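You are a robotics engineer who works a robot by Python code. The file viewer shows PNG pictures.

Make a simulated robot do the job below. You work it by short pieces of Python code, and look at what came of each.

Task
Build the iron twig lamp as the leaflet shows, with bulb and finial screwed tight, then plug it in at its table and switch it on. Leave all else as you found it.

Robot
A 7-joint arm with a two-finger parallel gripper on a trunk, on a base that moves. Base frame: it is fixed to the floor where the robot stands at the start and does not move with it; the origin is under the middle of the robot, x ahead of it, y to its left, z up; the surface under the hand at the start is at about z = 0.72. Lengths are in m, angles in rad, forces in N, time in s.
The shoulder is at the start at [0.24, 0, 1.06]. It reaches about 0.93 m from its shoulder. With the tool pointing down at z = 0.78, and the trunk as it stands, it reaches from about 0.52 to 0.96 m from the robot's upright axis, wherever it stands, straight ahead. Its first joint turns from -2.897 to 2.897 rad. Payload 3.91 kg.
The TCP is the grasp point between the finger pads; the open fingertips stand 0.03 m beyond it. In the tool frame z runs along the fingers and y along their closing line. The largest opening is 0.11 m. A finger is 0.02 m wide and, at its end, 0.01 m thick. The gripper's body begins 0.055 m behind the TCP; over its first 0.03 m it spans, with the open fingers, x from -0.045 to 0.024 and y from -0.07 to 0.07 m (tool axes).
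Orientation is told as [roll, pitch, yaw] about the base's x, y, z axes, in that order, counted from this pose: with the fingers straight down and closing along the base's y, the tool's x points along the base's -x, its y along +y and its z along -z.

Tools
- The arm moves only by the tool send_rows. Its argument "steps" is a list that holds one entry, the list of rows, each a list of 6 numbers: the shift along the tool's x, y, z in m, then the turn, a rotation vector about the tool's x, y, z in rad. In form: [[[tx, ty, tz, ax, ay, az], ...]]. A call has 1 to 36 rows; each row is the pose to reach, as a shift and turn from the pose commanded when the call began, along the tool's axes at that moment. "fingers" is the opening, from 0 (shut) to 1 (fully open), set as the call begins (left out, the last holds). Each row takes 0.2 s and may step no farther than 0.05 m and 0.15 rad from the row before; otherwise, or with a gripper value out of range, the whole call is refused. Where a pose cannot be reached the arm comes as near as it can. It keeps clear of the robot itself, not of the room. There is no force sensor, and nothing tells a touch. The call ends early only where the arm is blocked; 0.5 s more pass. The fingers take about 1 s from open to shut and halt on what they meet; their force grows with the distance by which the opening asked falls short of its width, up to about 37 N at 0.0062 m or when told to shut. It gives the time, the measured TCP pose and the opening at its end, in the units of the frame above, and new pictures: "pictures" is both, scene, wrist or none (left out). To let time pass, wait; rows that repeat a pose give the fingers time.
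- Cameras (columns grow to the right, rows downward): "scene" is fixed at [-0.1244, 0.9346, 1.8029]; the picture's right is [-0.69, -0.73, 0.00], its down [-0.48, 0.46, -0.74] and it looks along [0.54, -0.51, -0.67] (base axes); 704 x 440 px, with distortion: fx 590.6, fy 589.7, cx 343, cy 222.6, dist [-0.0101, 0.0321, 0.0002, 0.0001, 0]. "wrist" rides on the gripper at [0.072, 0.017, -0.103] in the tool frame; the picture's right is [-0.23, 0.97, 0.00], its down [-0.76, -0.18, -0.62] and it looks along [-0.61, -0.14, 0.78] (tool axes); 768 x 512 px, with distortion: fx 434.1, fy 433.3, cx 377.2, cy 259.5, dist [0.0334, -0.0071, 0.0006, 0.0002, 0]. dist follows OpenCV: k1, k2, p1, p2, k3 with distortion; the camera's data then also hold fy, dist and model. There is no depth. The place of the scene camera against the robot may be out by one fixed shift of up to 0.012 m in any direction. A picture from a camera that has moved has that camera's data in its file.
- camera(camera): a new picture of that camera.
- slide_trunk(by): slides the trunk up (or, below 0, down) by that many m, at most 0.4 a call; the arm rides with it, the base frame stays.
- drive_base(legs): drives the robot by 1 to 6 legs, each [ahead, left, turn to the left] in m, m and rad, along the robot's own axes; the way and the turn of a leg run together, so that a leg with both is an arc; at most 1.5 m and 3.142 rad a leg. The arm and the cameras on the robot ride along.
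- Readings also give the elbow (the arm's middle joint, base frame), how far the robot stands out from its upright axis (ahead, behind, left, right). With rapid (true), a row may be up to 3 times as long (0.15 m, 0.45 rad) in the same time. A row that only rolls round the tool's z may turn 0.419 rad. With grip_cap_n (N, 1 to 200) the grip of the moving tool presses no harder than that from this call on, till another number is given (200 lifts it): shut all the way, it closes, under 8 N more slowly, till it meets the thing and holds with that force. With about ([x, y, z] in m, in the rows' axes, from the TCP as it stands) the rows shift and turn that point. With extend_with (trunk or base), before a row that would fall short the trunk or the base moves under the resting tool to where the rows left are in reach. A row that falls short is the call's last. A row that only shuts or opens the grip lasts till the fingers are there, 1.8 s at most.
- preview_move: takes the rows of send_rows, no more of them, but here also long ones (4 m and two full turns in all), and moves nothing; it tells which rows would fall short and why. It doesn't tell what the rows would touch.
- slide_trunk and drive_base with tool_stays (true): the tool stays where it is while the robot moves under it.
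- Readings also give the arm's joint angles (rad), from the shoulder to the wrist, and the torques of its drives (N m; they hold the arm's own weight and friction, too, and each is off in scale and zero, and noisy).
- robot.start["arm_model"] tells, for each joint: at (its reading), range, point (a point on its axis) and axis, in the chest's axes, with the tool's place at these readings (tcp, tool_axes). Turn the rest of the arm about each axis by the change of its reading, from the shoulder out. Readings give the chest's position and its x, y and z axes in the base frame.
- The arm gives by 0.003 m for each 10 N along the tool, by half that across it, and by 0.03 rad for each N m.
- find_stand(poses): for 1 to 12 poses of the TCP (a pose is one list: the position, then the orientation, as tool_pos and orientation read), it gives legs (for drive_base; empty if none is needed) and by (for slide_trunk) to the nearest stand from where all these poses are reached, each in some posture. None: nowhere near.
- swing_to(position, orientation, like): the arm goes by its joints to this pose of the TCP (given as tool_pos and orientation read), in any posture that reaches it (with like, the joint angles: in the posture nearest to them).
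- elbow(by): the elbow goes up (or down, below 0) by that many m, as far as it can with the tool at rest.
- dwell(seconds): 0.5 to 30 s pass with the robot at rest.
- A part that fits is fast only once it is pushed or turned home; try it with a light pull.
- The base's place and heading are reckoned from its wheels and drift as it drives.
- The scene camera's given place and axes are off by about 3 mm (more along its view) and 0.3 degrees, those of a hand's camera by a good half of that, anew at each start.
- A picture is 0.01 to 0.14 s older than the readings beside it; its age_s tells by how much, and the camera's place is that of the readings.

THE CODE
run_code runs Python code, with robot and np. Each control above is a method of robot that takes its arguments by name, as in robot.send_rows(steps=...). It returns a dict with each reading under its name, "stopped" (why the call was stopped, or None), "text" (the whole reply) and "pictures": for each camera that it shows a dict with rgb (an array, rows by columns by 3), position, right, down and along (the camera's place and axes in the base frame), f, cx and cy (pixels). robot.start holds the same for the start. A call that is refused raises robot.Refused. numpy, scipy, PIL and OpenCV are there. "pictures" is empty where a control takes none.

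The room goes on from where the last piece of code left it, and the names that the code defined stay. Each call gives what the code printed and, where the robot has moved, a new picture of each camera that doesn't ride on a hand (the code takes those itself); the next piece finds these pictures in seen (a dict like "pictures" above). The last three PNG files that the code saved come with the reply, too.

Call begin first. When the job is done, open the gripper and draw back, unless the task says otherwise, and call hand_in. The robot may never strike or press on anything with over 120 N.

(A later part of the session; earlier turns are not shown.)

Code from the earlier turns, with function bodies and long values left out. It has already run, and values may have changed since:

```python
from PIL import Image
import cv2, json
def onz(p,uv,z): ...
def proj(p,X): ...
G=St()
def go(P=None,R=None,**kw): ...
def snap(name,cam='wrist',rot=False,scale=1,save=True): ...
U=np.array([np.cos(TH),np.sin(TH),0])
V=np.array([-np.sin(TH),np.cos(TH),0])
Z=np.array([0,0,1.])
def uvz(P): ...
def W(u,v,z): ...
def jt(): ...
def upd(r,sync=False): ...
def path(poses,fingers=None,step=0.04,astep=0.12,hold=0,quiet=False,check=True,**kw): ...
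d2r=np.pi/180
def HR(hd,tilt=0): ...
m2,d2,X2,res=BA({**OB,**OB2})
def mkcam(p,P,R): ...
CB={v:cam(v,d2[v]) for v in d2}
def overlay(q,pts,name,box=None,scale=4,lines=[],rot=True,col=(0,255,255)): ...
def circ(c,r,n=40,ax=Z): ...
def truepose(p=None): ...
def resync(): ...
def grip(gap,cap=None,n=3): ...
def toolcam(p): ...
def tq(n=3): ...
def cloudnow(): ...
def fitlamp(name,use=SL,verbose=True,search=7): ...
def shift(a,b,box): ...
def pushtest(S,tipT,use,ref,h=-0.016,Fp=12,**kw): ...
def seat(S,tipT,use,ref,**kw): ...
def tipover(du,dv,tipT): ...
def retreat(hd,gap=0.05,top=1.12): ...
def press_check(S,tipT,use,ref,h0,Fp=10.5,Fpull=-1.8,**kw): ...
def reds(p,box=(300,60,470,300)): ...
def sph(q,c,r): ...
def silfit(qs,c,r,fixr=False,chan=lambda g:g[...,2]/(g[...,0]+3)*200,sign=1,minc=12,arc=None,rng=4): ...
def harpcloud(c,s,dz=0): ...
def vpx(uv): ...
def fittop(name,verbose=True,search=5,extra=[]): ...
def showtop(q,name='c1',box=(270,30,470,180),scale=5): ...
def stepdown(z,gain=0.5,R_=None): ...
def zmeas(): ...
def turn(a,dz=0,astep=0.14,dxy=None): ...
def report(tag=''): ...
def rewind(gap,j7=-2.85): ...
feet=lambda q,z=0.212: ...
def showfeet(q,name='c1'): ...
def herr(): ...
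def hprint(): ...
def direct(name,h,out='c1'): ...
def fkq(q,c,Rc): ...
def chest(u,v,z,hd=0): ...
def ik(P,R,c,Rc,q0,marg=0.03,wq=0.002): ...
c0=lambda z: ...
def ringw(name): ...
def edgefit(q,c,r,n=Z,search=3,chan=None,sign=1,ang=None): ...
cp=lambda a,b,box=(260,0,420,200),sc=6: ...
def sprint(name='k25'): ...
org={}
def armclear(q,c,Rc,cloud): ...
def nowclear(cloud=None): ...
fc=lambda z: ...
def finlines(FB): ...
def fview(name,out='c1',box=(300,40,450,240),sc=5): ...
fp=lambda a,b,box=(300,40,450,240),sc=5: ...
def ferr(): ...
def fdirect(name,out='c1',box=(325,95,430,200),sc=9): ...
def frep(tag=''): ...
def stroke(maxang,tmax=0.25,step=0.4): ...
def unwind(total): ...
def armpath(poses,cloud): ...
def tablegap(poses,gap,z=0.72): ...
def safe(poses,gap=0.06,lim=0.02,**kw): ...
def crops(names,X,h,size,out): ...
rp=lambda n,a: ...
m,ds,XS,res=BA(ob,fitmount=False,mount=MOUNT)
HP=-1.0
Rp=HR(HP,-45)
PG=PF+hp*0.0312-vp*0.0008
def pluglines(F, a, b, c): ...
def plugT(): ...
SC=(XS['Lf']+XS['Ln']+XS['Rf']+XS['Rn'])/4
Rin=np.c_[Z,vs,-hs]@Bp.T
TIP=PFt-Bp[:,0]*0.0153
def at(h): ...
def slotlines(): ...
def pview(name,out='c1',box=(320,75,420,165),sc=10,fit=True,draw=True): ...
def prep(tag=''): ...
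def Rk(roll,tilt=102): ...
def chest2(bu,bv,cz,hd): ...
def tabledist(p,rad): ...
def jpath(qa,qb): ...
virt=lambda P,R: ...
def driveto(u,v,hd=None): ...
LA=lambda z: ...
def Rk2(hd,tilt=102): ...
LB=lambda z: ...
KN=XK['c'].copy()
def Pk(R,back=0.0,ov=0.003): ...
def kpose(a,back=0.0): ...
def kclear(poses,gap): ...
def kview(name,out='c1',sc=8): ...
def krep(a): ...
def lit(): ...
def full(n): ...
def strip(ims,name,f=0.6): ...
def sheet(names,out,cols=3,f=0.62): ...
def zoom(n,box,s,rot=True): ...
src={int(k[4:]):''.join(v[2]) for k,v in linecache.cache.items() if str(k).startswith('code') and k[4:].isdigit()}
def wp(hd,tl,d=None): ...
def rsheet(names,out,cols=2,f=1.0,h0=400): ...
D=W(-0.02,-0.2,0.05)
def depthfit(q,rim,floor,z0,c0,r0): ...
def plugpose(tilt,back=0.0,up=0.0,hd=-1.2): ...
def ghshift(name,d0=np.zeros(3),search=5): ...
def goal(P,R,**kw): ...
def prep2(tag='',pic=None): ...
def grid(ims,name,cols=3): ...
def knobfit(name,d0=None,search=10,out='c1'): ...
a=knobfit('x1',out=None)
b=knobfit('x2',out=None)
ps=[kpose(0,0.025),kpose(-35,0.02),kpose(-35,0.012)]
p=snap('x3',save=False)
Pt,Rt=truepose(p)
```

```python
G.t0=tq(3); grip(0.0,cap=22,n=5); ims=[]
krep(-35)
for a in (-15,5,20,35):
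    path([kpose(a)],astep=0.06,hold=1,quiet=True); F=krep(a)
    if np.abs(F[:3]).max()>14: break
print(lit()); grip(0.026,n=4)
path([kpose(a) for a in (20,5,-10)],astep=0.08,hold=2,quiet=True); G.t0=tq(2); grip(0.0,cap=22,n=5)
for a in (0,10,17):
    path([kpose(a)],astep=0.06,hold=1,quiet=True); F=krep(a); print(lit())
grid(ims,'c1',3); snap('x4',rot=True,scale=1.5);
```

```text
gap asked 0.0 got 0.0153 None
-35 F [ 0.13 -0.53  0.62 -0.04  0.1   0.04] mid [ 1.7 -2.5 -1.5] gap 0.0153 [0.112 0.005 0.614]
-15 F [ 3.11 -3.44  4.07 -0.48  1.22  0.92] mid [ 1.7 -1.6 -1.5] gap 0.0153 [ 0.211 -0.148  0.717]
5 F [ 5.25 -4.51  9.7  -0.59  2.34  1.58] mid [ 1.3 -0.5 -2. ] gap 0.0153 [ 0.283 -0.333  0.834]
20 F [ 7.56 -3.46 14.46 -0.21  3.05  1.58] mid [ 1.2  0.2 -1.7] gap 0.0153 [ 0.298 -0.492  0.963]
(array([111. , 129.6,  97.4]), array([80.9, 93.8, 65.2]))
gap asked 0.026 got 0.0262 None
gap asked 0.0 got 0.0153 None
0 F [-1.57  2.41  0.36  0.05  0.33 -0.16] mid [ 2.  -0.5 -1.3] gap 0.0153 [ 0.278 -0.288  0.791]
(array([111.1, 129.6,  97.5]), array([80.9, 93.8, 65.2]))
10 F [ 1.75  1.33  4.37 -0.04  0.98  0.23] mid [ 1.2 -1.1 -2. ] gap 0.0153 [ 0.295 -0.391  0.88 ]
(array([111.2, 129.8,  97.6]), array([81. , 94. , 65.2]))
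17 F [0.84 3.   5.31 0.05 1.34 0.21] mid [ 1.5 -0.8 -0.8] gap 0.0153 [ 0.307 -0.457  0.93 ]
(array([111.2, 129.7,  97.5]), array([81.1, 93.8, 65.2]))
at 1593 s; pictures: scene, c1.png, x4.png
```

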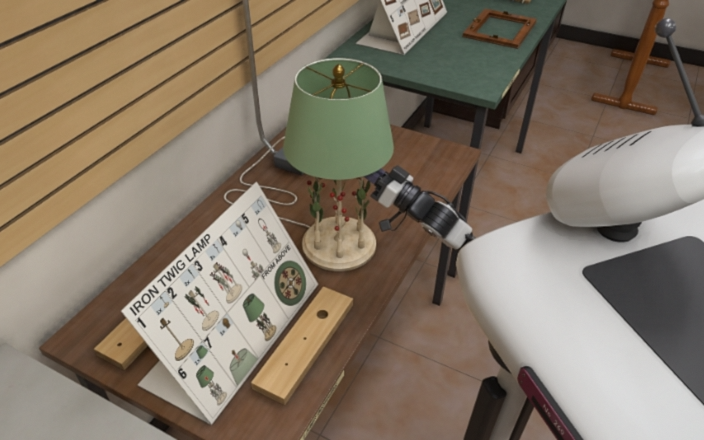

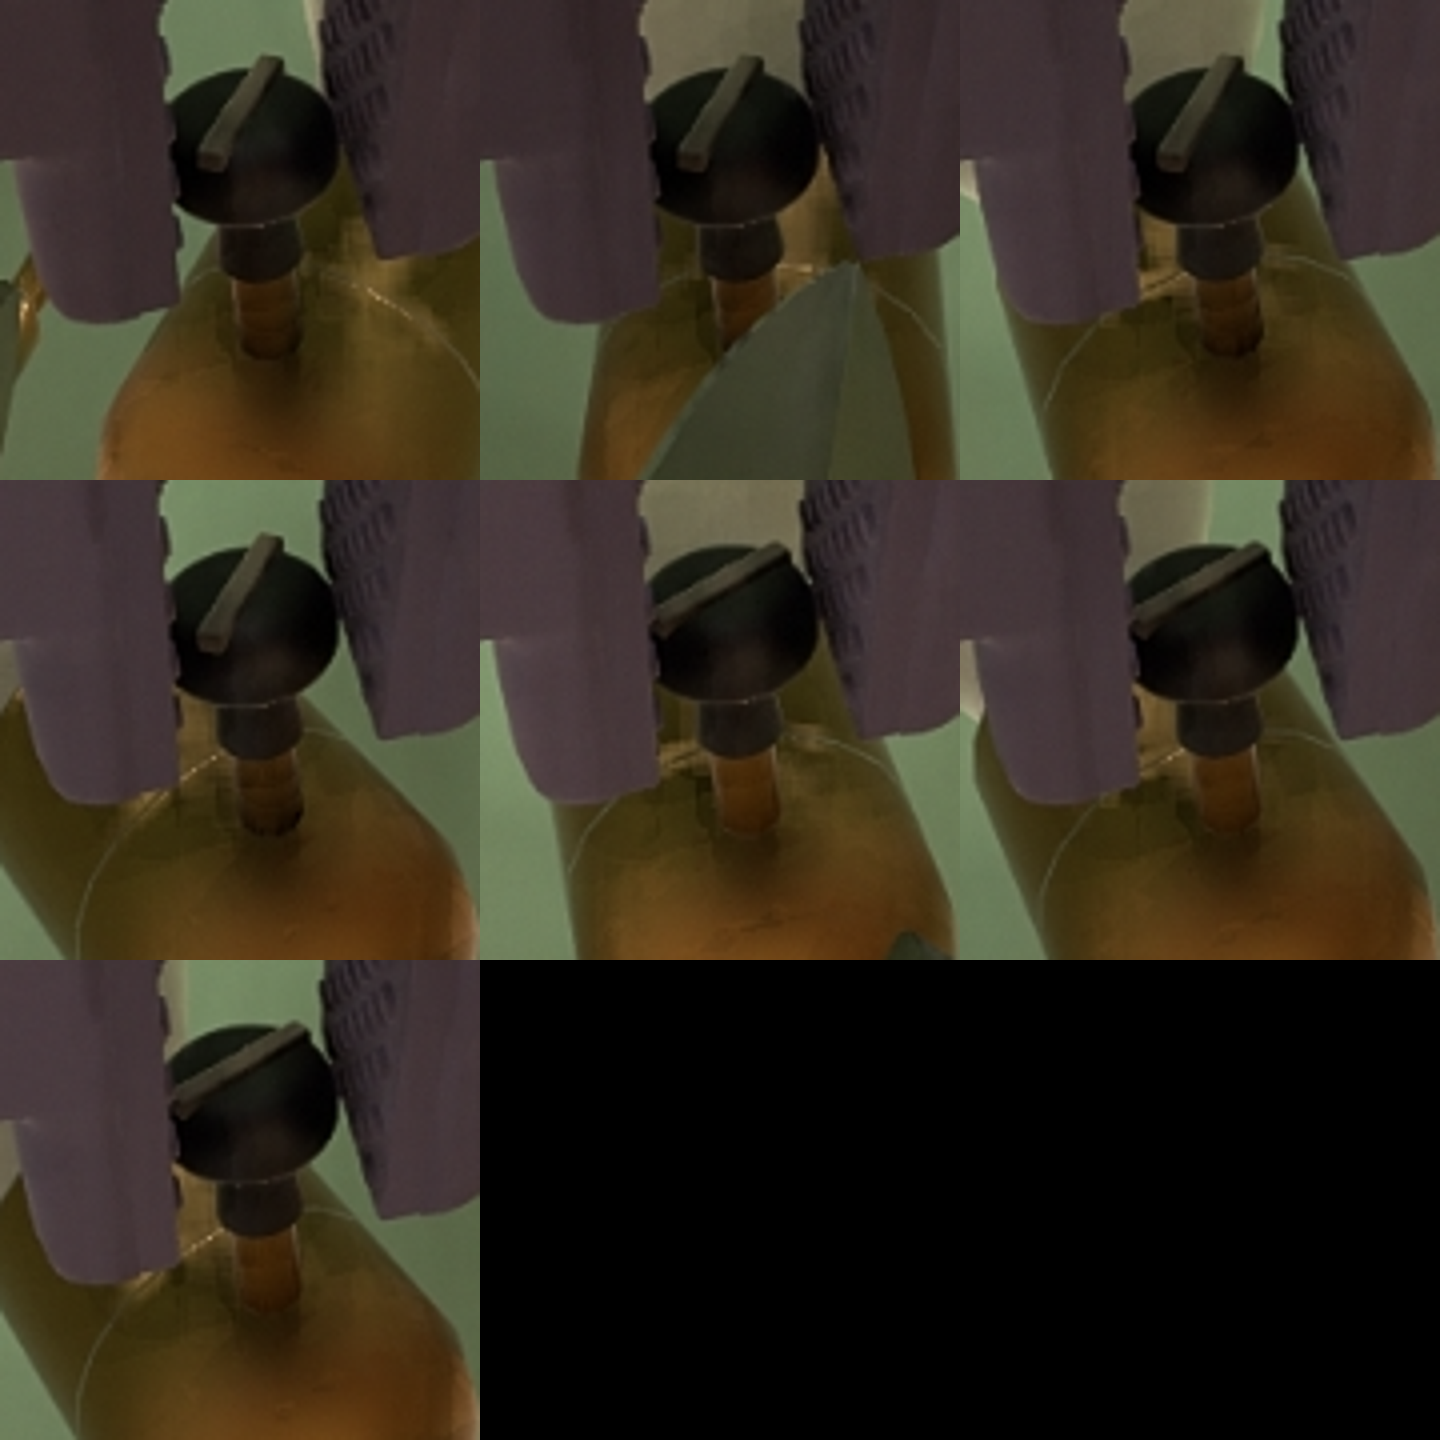

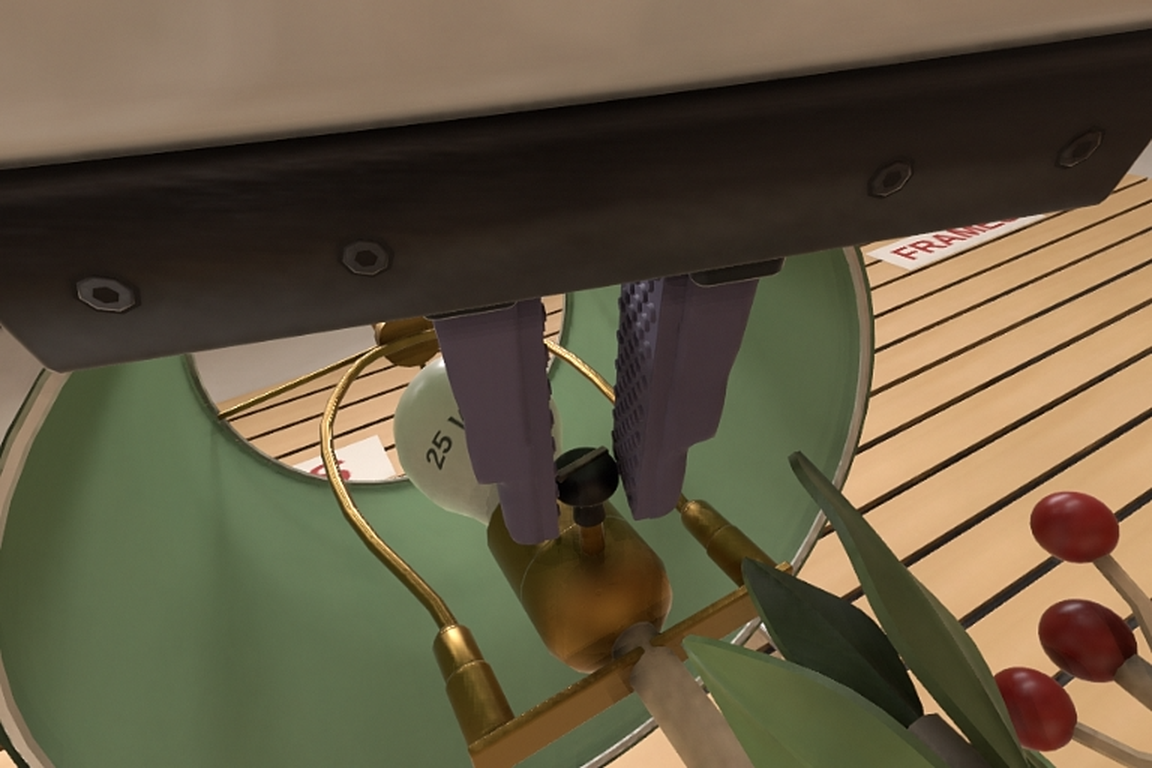

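```python
ims=[]
for a in (22,27,32):
    path([kpose(a)],astep=0.06,hold=1,quiet=True); F=krep(a); print(G.r['joint torques'][6])
upd(robot.dwell(seconds=10)); print(lit())
grid(ims,'c1',3); snap('x5',rot=True,scale=1.5);
```

```text
22 F [2.49 1.38 7.05 0.09 1.56 0.45] mid [ 1.8 -0.2 -1.2] gap 0.0153 [ 0.298 -0.517  0.974]
-0.01
27 F [2.58 0.43 8.85 0.04 1.88 0.67] mid [ 2.3  1.4 -0.5] gap 0.0153 [ 0.3   -0.579  1.019]
0.08
32 F [ 2.8   0.96 12.13  0.12  2.31  0.58] mid [ 1.6  0.4 -0.9] gap 0.0153 [ 0.281 -0.62   1.093]
0.14
(array([111.3, 129.9,  97.6]), array([81.7, 94.5, 65.7]))
at 1607 s; pictures: scene, c1.png, x5.png
```

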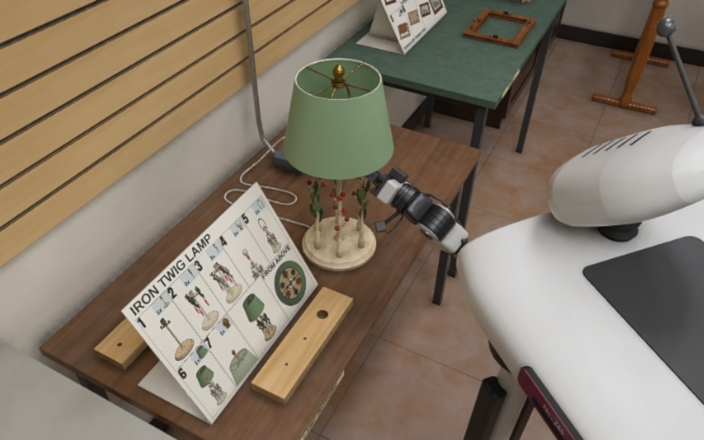

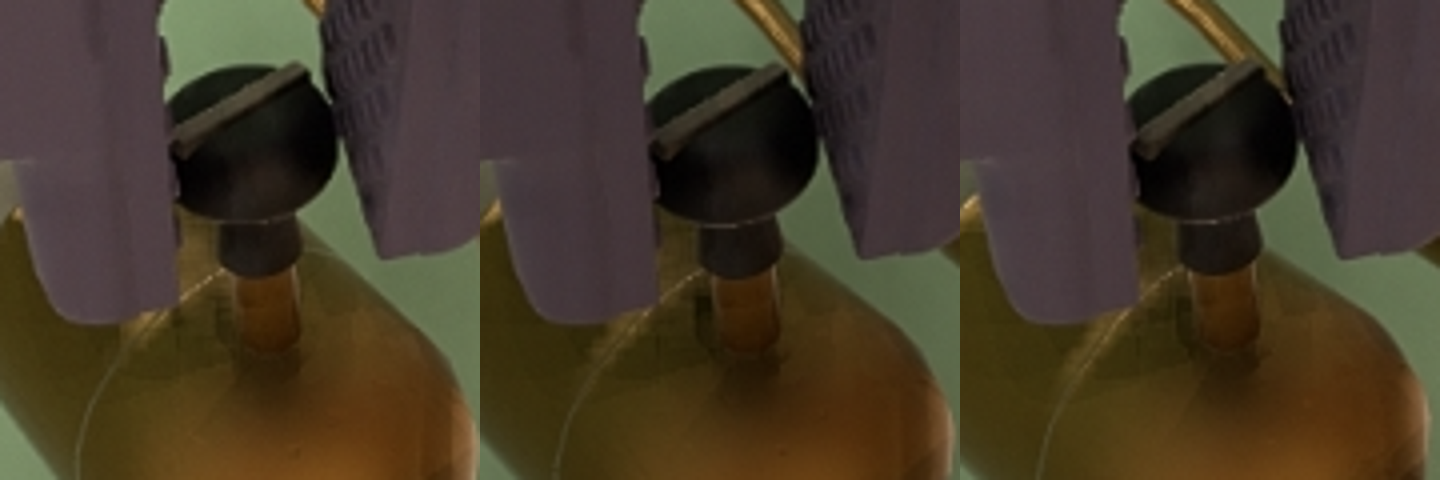

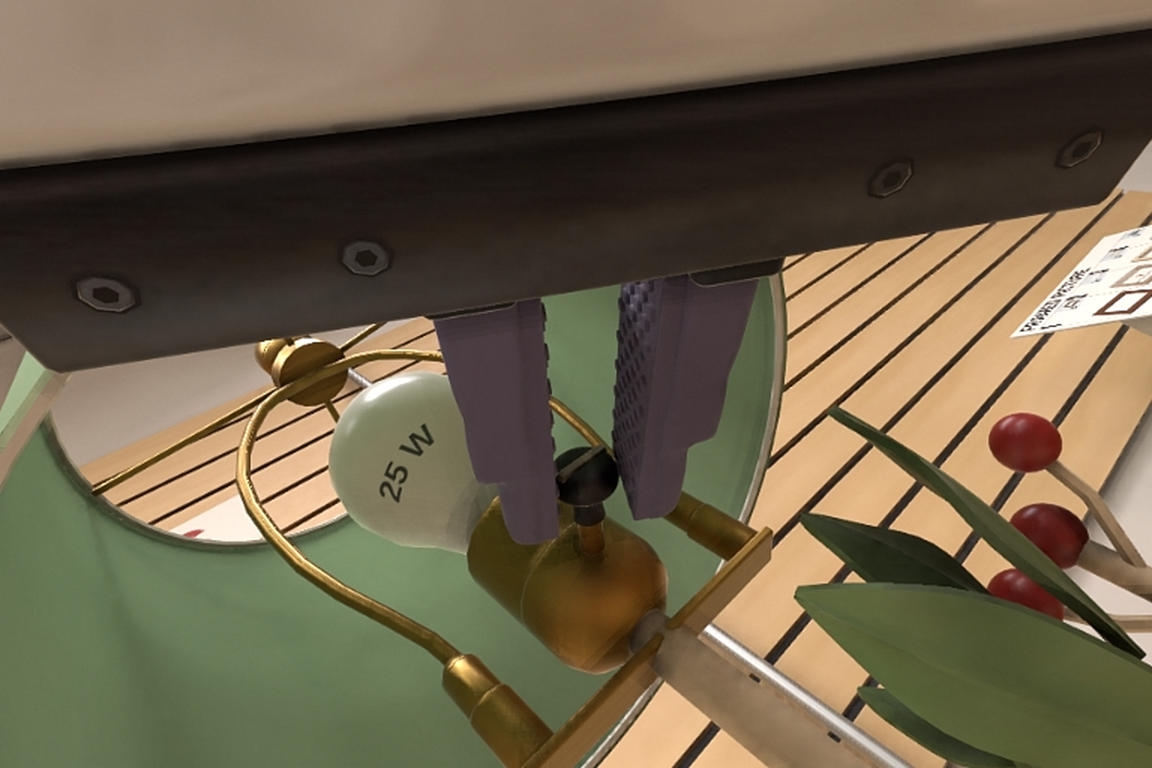

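```python
ims=[]
path([kpose(a) for a in (15,0,-15,-33)],astep=0.07,hold=1,quiet=True); krep(-33)
grip(0.026,n=4); path([kpose(a) for a in (-15,0,12)],astep=0.08,hold=2,quiet=True); grip(0.0,cap=22,n=5); krep(12)
for a in (-5,-12,-18):
    path([kpose(a)],astep=0.06,hold=1,quiet=True); krep(a); print(G.r['joint torques'][6])
grip(0.028,n=4); path([kpose(0),kpose(0,0.03)],step=0.01,quiet=True); path([(Pk(Rk(0,102),0.075),Rk(0,102))],step=0.015,hold=2)
knobfit('x6',out='c2'); grid(ims,'c1',3)
```

```text
-33 F [-1.11  1.12 -4.26  0.67 -1.91 -0.78] mid [ 1.2 -2.7 -1.9] gap 0.0153 [ 0.143 -0.003  0.607]
gap asked 0.026 got 0.0265 None
gap asked 0.0 got 0.0152 None
12 F [ 1.64 -0.62  5.12 -0.05  1.07  0.49] mid [ 1.2 -0.8 -1.2] gap 0.0152 [ 0.311 -0.408  0.864]
-5 F [-0.13  0.16  0.17  0.01 -0.01  0.03] mid [ 1.5 -1.4 -1.6] gap 0.0152 [ 0.286 -0.237  0.738]
0.01
-12 F [ 0.16  0.02 -0.88  0.17 -0.5  -0.29] mid [ 1.7 -0.6 -2.7] gap 0.0152 [ 0.264 -0.171  0.695]
0.02
-18 F [-0.94  2.18 -2.68  0.62 -1.27 -0.95] mid [ 0.6 -2.5 -1.9] gap 0.0153 [ 0.244 -0.12   0.66 ]
-0.11
gap asked 0.028 got 0.0283 None
t=1627.9 pos [0.5642 0.1291 1.0031] ori [ 3.132 -1.356 -2.804] gap 0.0283 err mm [-1.4 -1.2 -1. ] aerr [ 0.004 -0.004 -0.001] stop None
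at 1628 s; pictures: scene, c2.png, c1.png
```

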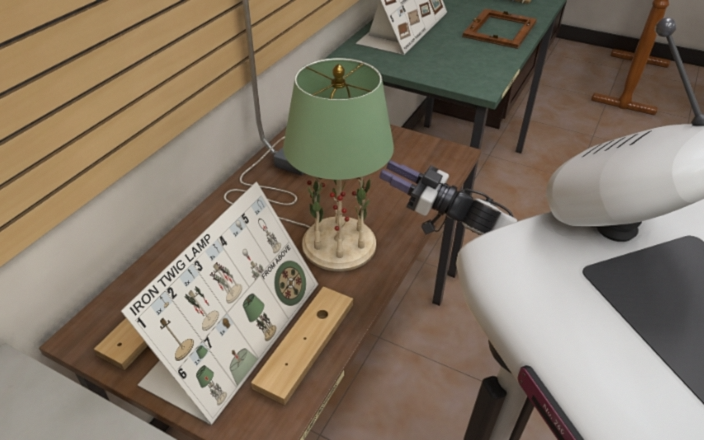

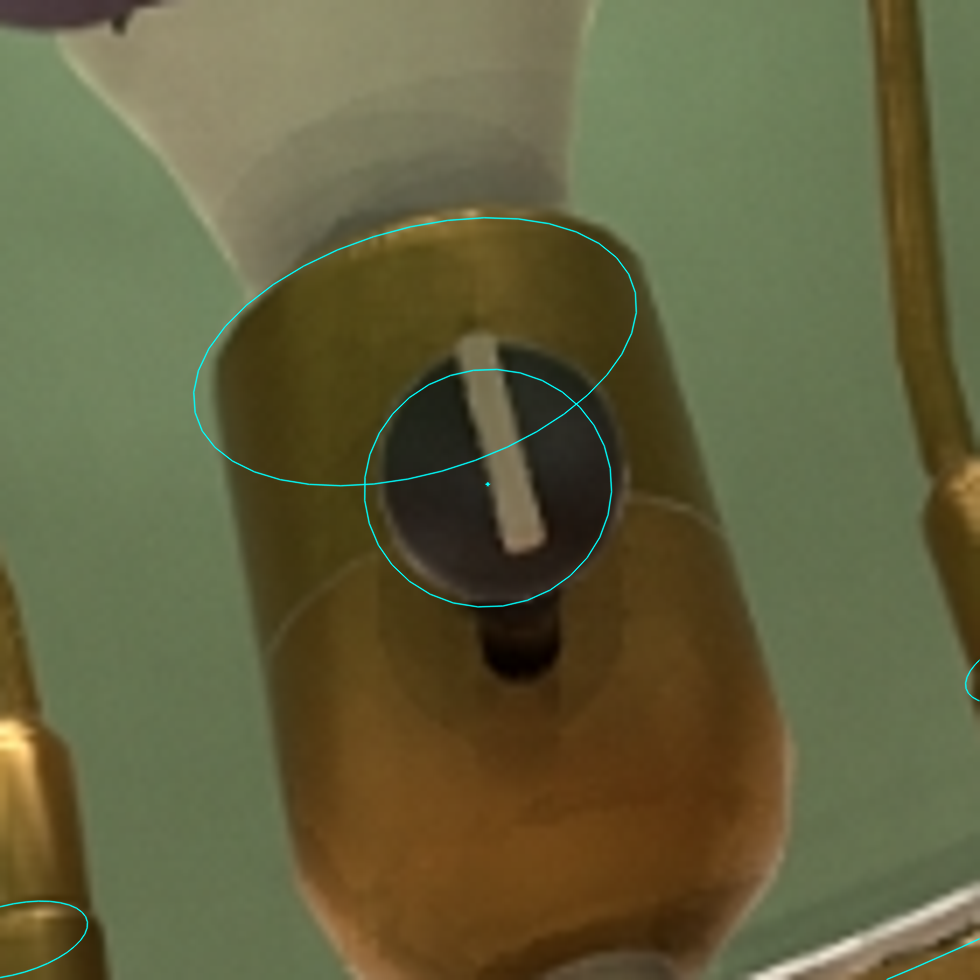

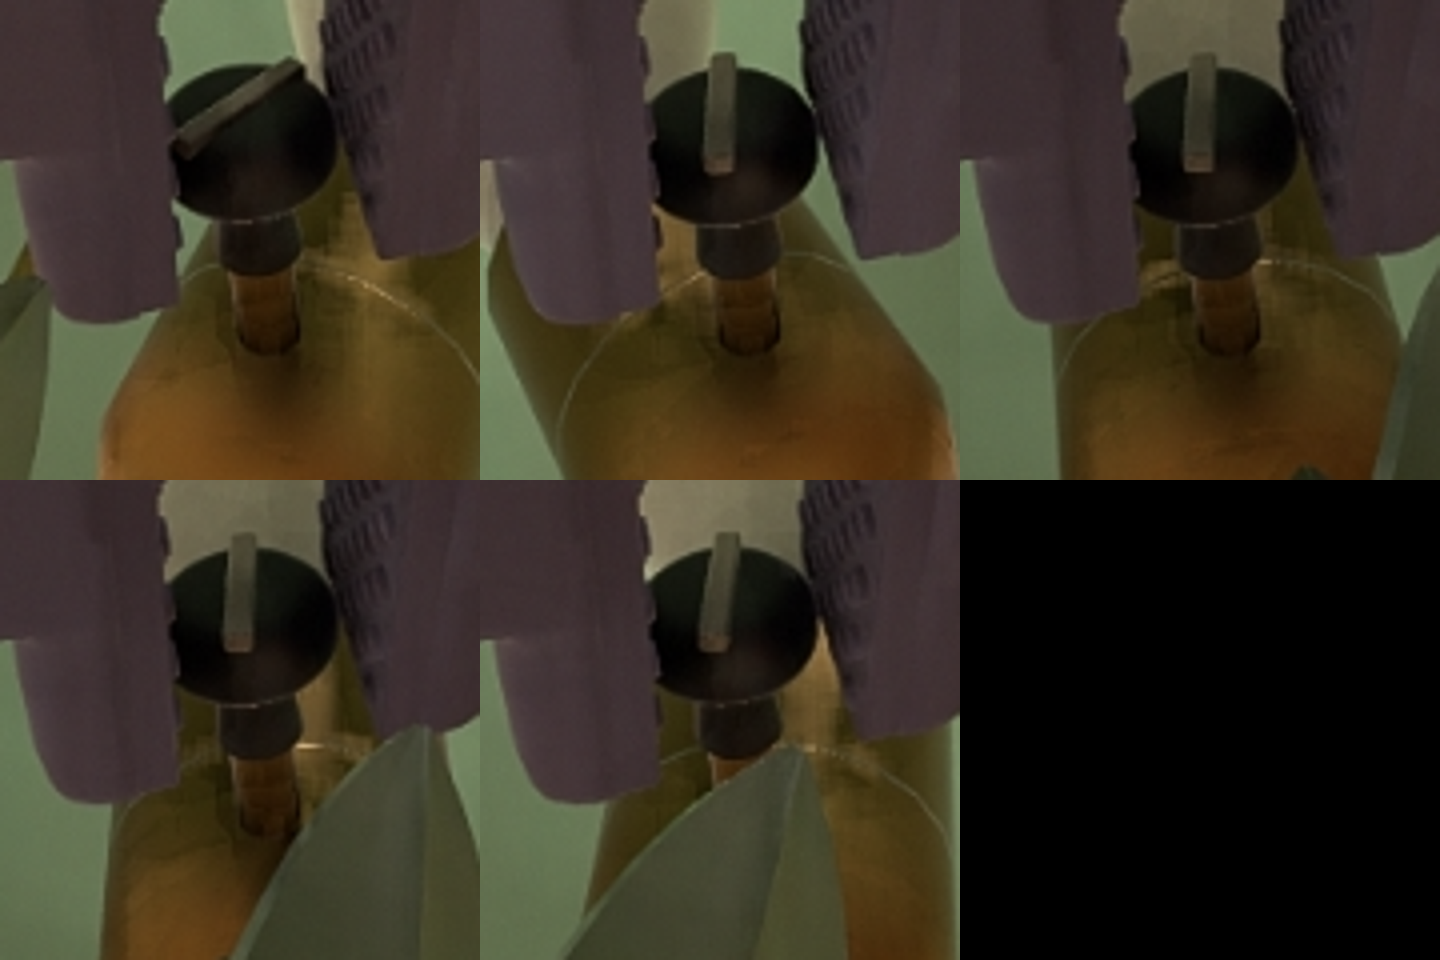

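```python
for i in (158,159): print('#####',i); print(src[i])
ims=[]
for n in ('g14','g15','g18','g22','g24','g25','g26','g27','g28','g29','g30','g31','g32','g33','g34','g35','g36'):
    p=G.pics[n]; P,R=p['tool']; yaw=np.arctan2(*(uvz(-R[:,0])[:2][::-1]))
    print(n,uvz(P).round(4),round(yaw/d2r,1))
    I=overlay(toolcam(p),[],None,box=(300,60,460,220),scale=2).copy(); cv2.putText(I,n,(4,16),0,0.6,(255,0,0),2); ims.append(I)
grid(ims,'c1',5)
```

```text
##### 158

go(G.P+Z*0.0018,fingers=0.036/0.11,hold=4,quiet=True); frep('open')
unwind(5.5); frep('rewound'); a=fdirect('g25',None,sc=7)
grip(0.0,cap=30,n=5); go(G.P-Z*0.001,quiet=True,hold=1); frep('grip')
print(stroke(5.3,step=0.25)); b=fdirect('g26',None,sc=7); Image.fromarray(np.hstack([a,b])).save('c1.png')

##### 159

go(G.P+Z*0.0022,fingers=0.036/0.11,hold=4,quiet=True); frep('open')
s1=snap('s23','scene',save=False)
unwind(5.5); frep('rewound'); a=fdirect('g27',None,sc=7)
grip(0.0,cap=30,n=5); go(G.P-Z*0.001,quiet=True,hold=1); frep('grip')
print(stroke(1.55,step=0.2,tmax=0.15)); b=fdirect('g28',None,sc=7); Image.fromarray(np.hstack([a,b])).save('c1.png')
s2=snap('s24','scene',save=False)
Image.fromarray(np.hstack([np.array(Image.fromarray(x['rgb']).crop((270,40,410,200)).resize((700,800),Image.BICUBIC)) for x in (s1,s2)])).save('c2.png')

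g14 [ 0.7174 -0.0624  1.239 ] 19.7
g15 [ 0.7165 -0.0624  1.2384] 59.3
g18 [ 0.7172 -0.0643  1.2355] 59.0
g22 [ 0.7175 -0.0631  1.2351] 70.5
g24 [ 0.7177 -0.0631  1.2325] 64.7
g25 [ 0.7194 -0.0613  1.2329] 19.9
g26 [ 0.718  -0.0628  1.232 ] 64.8
g27 [ 0.7186 -0.063   1.2324] 20.1
g28 [ 0.7186 -0.0624  1.2321] 8.9
g29 [ 0.7186 -0.0624  1.232 ] 3.6
g30 [ 0.7179 -0.0627  1.2321] -41.6
g31 [ 0.7179 -0.0627  1.232 ] -46.0
g32 [ 0.7189 -0.0622  1.2305] -132.5
g33 [ 0.7172 -0.0627  1.2305] 141.9
g34 [ 0.7184 -0.0625  1.2269] 61.5
g35 [ 0.7175 -0.0628  1.2332] -69.6
g36 [ 0.7172 -0.0627  1.2331] -108.9
at 1628 s; pictures: c1.png
```

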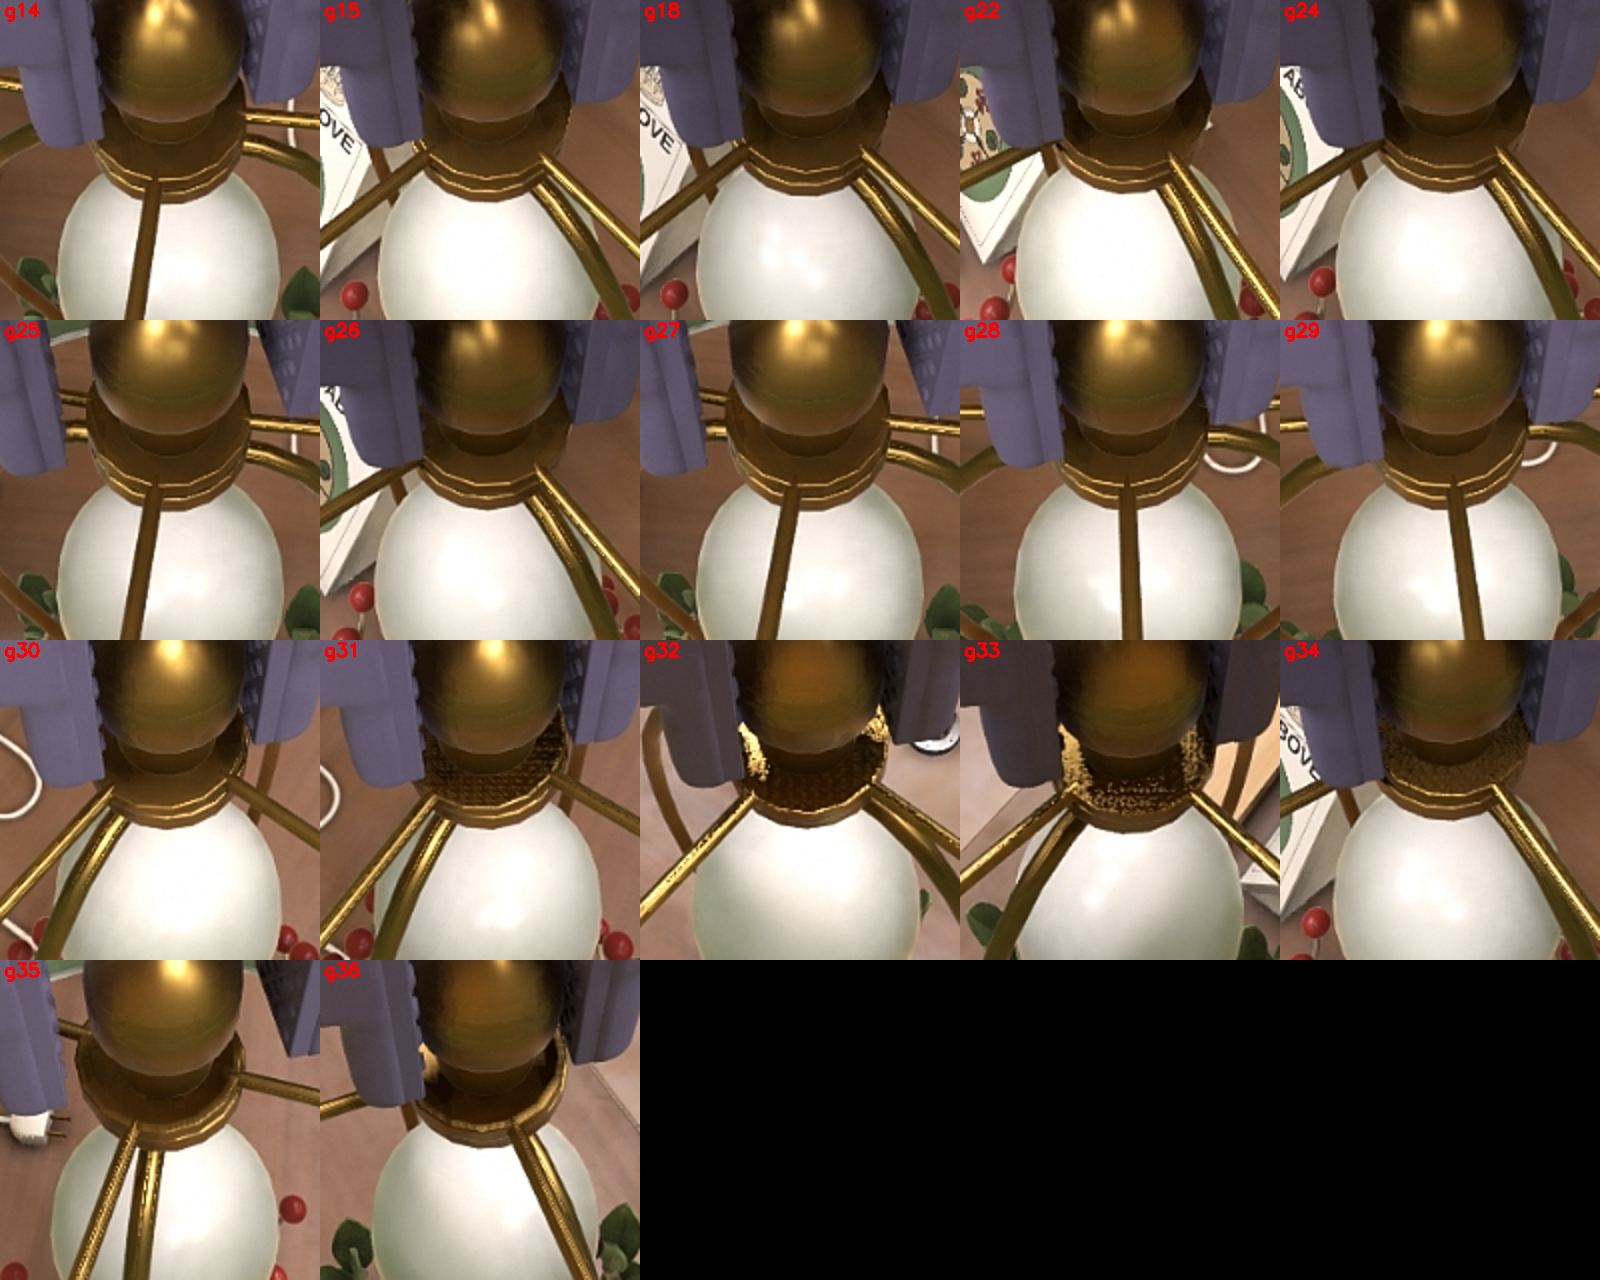

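```python
cl=cloudnow()
qp=np.array([0.03,1.7,-2.05,1.6,0.83,-0.68,1.36])
for bu,bv,hd in ((0.11,-0.1,-42),(0.15,-0.1,-42),(0.15,-0.2,-42),(0.15,-0.3,-20),(0.128,-0.324,0),(0.15,-0.4,0)):
  for cz in (1.09,1.14):
    c,Rc=chest2(bu,bv,cz,hd); qq=qp.copy(); s=''; mn=1; em=0
    for P_,R_ in [(at(-0.015),Rin),(W(0.90,-0.285,0.845),HR(HP,10)),(W(0.875,-0.25,0.82),HR(HP,-25)),(PG,Rp)]:
        qq,e,pts=ik(P_,R_,c,Rc,qq); mn=min(mn,armclear(qq,c,Rc,cl).min()); em=max(em,e)
    print(bu,bv,hd,cz,qq.round(2),round(em,4),'elbow',uvz(pts[3]).round(2),'wrist',uvz(pts[5]).round(2),mn)
```

```text
0.11 -0.1 -42 1.09 [-0.7   1.39 -2.51  0.21  2.56 -1.98  0.12] 0.0151 elbow [ 0.64 -0.25  1.  ] wrist [ 0.99 -0.24  0.9 ] 0.01
0.11 -0.1 -42 1.14 [-0.67  1.27 -1.79  0.2   1.84 -1.96  0.16] 0.0274 elbow [ 0.63 -0.25  1.02] wrist [ 0.98 -0.24  0.91] 0.004
0.15 -0.1 -42 1.09 [-0.43  1.36 -1.83  0.68  1.95 -1.97  0.42] 0.0 elbow [ 0.68 -0.34  1.01] wrist [ 1.01 -0.24  0.9 ] 0.075
0.15 -0.1 -42 1.14 [-0.54  1.27 -1.81  0.44  1.87 -1.95  0.29] 0.0001 elbow [ 0.67 -0.29  1.02] wrist [ 1.01 -0.24  0.9 ] 0.034
0.15 -0.2 -42 1.09 [-0.64  1.33 -1.75  0.54  1.96 -1.98  0.5 ] 0.0001 elbow [ 0.68 -0.36  1.  ] wrist [ 1.01 -0.24  0.9 ] 0.077
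0.15 -0.2 -42 1.14 [-0.81  1.24 -1.68  0.2   1.84 -1.97  0.31] 0.0041 elbow [ 0.67 -0.3   1.02] wrist [ 1.   -0.24  0.9 ] 0.043
0.15 -0.3 -20 1.09 [-0.08  1.33 -1.75  0.95  2.   -1.88  0.75] 0.0 elbow [ 0.72 -0.44  1.  ] wrist [ 1.01 -0.24  0.9 ] 0.077
0.15 -0.3 -20 1.14 [-0.14  1.25 -1.74  0.82  1.92 -1.86  0.67] 0.0 elbow [ 0.72 -0.42  1.02] wrist [ 1.01 -0.24  0.9 ] 0.077
0.128 -0.324 0 1.09 [ 0.36  1.38 -1.84  0.98  2.03 -1.87  0.66] 0.0 elbow [ 0.71 -0.42  1.01] wrist [ 1.01 -0.24  0.9 ] 0.077
0.128 -0.324 0 1.14 [ 0.31  1.29 -1.83  0.85  1.96 -1.85  0.58] 0.0 elbow [ 0.71 -0.39  1.03] wrist [ 1.01 -0.24  0.9 ] 0.077
0.15 -0.4 0 1.09 [ 0.27  1.34 -1.77  1.02  2.03 -1.84  0.81] 0.0 elbow [ 0.74 -0.46  1.  ] wrist [ 1.01 -0.24  0.9 ] 0.077
0.15 -0.4 0 1.14 [ 0.22  1.25 -1.77  0.9   1.96 -1.82  0.73] 0.0 elbow [ 0.73 -0.44  1.02] wrist [ 1.01 -0.24  0.9 ] 0.077
at 1628 s; pictures: none, as the robot has not moved
```

```python
path([(Pk(Rk(0),0.135),Rk(0))],quiet=True)
safe([wp(0,90,D)],gap=0.03,hold=1,quiet=True); jt()
grip(0.045,cap=200)
upd(robot.slide_trunk(by=float(1.14-G.r['chest position'][2]))); resync(); print(G.r['chest position'],uvz(G.P))
driveto(0.04,0.05); driveto(0.07,-0.25)
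driveto(0,0,hd=0); print(nowclear(cloudnow()))
driveto(0.128,-0.33); jt()
```

```text
hand 0.052->0.131 arm 0.224->0.277 table [0.2407 0.2875 0.2555 0.2555 0.1535 0.1868]
q [ 1.576  1.819 -1.686  1.943  0.62   0.449  1.11 ] elbow uvz [-0.0117 -0.0892  1.0448] roll room [0.873, -5.585]
gap asked 0.045 got 0.0455 None
[0.0316, 0.2848, 1.1389] [ 0.5057 -0.2609  1.1609]
base [0.033 0.052 0.   ] -42.2 None TCP [ 0.52  -0.564  1.162] elbow [ 0.   -0.39  1.23]
base [ 0.073 -0.253  0.   ] -42.5 None TCP [ 0.557 -0.868  1.163] elbow [ 0.04 -0.69  1.23]
base [ 0.075 -0.252  0.   ] 0.6 None TCP [ 0.848 -0.373  1.162] elbow [ 0.35 -0.6   1.23]
[0.273 0.293 0.477 0.283]
base [ 0.127 -0.331  0.   ] 0.6 None TCP [ 0.9   -0.454  1.163] elbow [ 0.4  -0.68  1.23]
q [ 1.578  1.829 -1.684  1.943  0.621  0.45   1.115] elbow uvz [ 0.4007 -0.6799  1.226 ] roll room None
at 1644 s; pictures: scene
```

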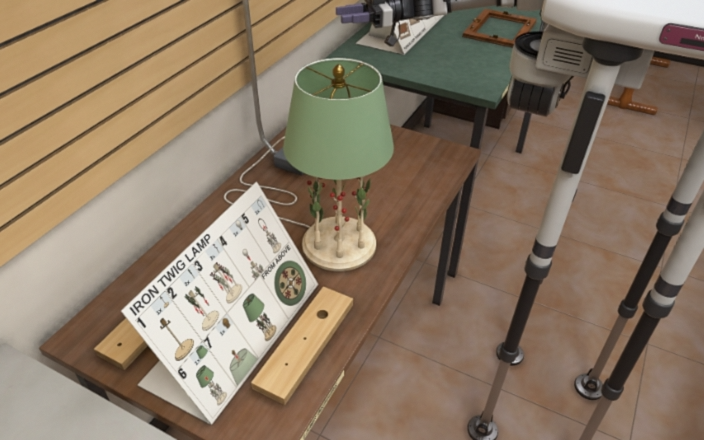

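```python
for P_,R_ in [(W(0.92,-0.44,1.03),HR(25,65)),(W(0.92,-0.38,0.92),HR(5,48)),(at(-0.015)-Rin[:,2]*0.07+Z*0.005,Rin)]:
    safe([(P_,R_)],gap=0.045,step=0.025,astep=0.08,quiet=True); jt()
go(hold=2); p=snap('q5',save=False); Pt,Rt=truepose(p); q=mkcam(p,Pt,Rt); u=proj(q,[XS['gh']])[0].round().astype(int)
org['q5']=(u[0]-80,u[1]-60,u[0]+80,u[1]+100); org['q5_s']=6
overlay(q,[],'c1',box=org['q5'],scale=6,lines=slotlines());
```

```text
hand 0.247->0.247 arm 0.269->0.269 table [0.3115 0.3558 0.2883 0.2883 0.252  0.293 ]
q [ 1.45   1.892 -1.834  2.072  0.651 -0.124  1.134] elbow uvz [ 0.4459 -0.6667  1.243 ] roll room [3.142, -2.094]
hand 0.157->0.157 arm 0.147->0.147 table [0.219  0.256  0.1725 0.1725 0.1809 0.2216]
q [ 1.175  1.721 -1.883  2.121  0.663 -0.813  1.339] elbow uvz [ 0.5403 -0.6466  1.1764] roll room [2.967, -5.061]
hand 0.072->0.072 arm 0.074->0.074 table [0.1541 0.1896 0.1041 0.1041 0.1198 0.1602]
q [ 0.941  1.557 -1.941  2.012  0.553 -1.038  1.508] elbow uvz [ 0.6088 -0.5972  1.1159] roll room [2.618, -5.236]
t=1649.6 pos [0.9844 0.0051 0.8518] ori [ 0.003 -0.787  0.304] gap 0.0455 err mm [-2.7 -0.3 -0.6] aerr [ 0.001  0.003 -0.002] stop None
at 1650 s; pictures: scene, c1.png
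```

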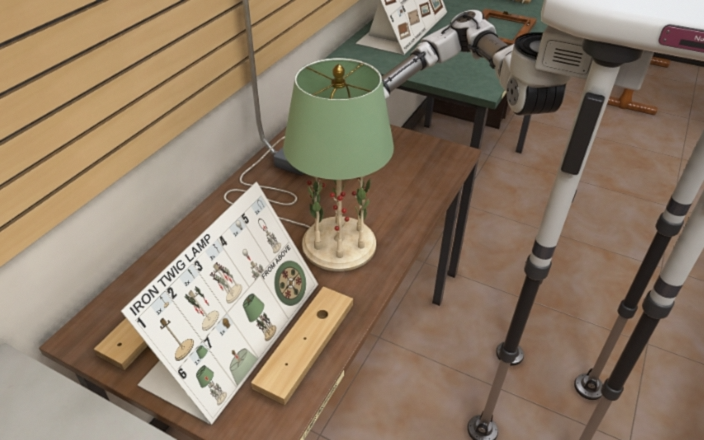

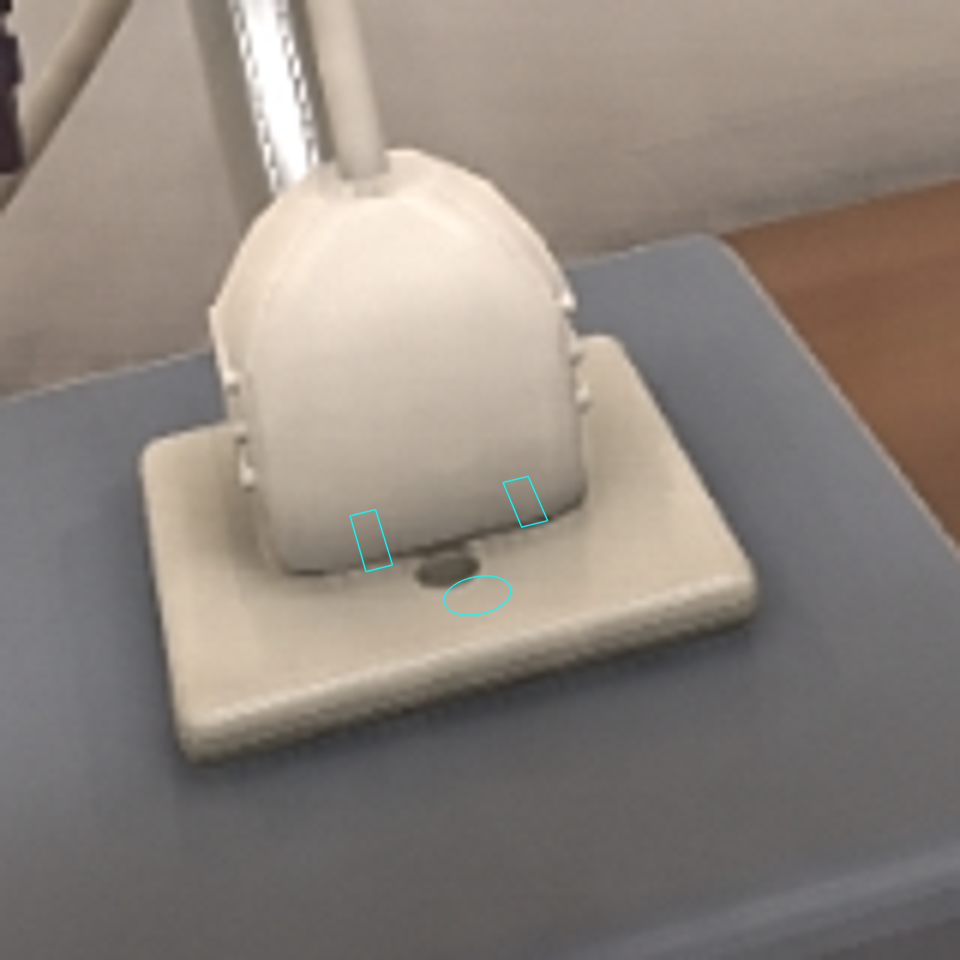

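```python
d=XS['gh']-onz(q,rp('q5',(448,571)),XS['gh'][2]); print(uvz(d)*1000); G.poff=d
goal(at(-0.015)-Rin[:,2]*0.025,Rin,step=0.01,hold=2)
d,q=ghshift('q6',G.poff,search=4); G.poff=(G.poff+d)/2
goal(at(-0.0145),Rin,step=0.005,hold=2)
p=snap('q7',save=False); Pt,Rt=truepose(p); print((uvz(Pt+G.poff+Rt@TIP-SC)*1000).round(1))
a=overlay(toolcam(p),[],None,box=(280,70,460,240),scale=4,lines=plugT()); b=overlay(toolcam(G.pics['p17']),[],None,box=(280,70,460,240),scale=4,lines=plugT())
Image.fromarray(np.hstack([a,b])).save('c1.png')
```

```text
[-4.2844 -1.3889  0.    ]
t=1651.5 pos [1.0217 0.0182 0.8161] ori [ 0.003 -0.787  0.304] gap 0.0455 err mm [-0.9  0.5  0. ] aerr [ 0.001  0.003 -0.002] stop None
gh score 12.0 0.13 shift [-3.82 -1.3   0.  ]
t=1652.9 pos [1.0356 0.0249 0.7998] ori [ 0.003 -0.787  0.304] gap 0.0455 err mm [-1.8  1.6 -0.1] aerr [ 0.001  0.003 -0.002] stop None
[ -0.1   0.9 -13.1]
at 1653 s; pictures: scene, c1.png
```

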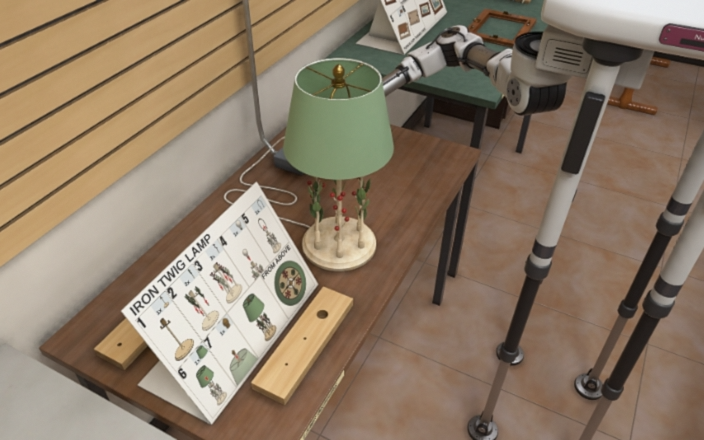

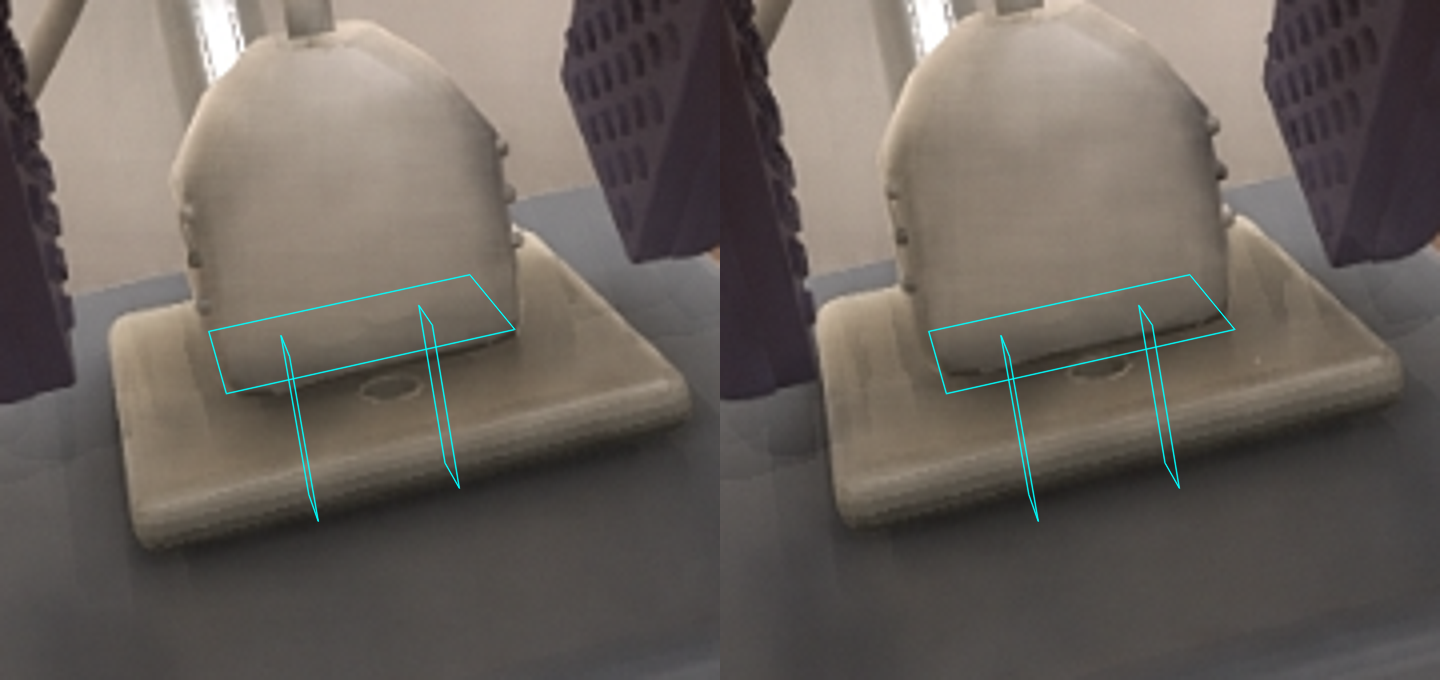

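```python
go(G.P-V*0.0007,quiet=True,hold=1); G.t0=tq(3); grip(0.0,cap=200,n=6); ims=[]; prep2('grip')
go(G.P+Z*0.008,step=0.001,quiet=True,hold=1); prep2('pull')
go(G.P+Z*0.012,step=0.002,quiet=True,hold=1); prep2('pull')
go(G.P+Z*0.02,step=0.005,quiet=True,hold=1); prep2('out')
p=snap('q8',save=False)
Image.fromarray(np.hstack([overlay(toolcam(G.pics[n]),[],None,box=(300,70,440,220),scale=5,lines=plugT()) for n in ('q8','p11')])).save('c1.png')
```

```text
gap asked 0.0 got 0.0255 None
grip cmd h -13.2 tip [  0.1  -0.7 -14.2] F [ 0.39 -0.67 -0.33  0.02  0.04 -0.  ] gap 0.0255
pull cmd h -5.2 tip [-1.   0.4 -5.9] F [-0.96 -0.43  0.42  0.06  0.    0.09] gap 0.0255
pull cmd h 6.8 tip [-1.4  0.5  6.3] F [-1.68 -0.56  0.56  0.08 -0.05  0.12] gap 0.0255
out cmd h 26.8 tip [-2.1 -0.7 27. ] F [-2.44 -0.27  0.06  0.   -0.23  0.04] gap 0.0255
at 1663 s; pictures: scene, c1.png
```

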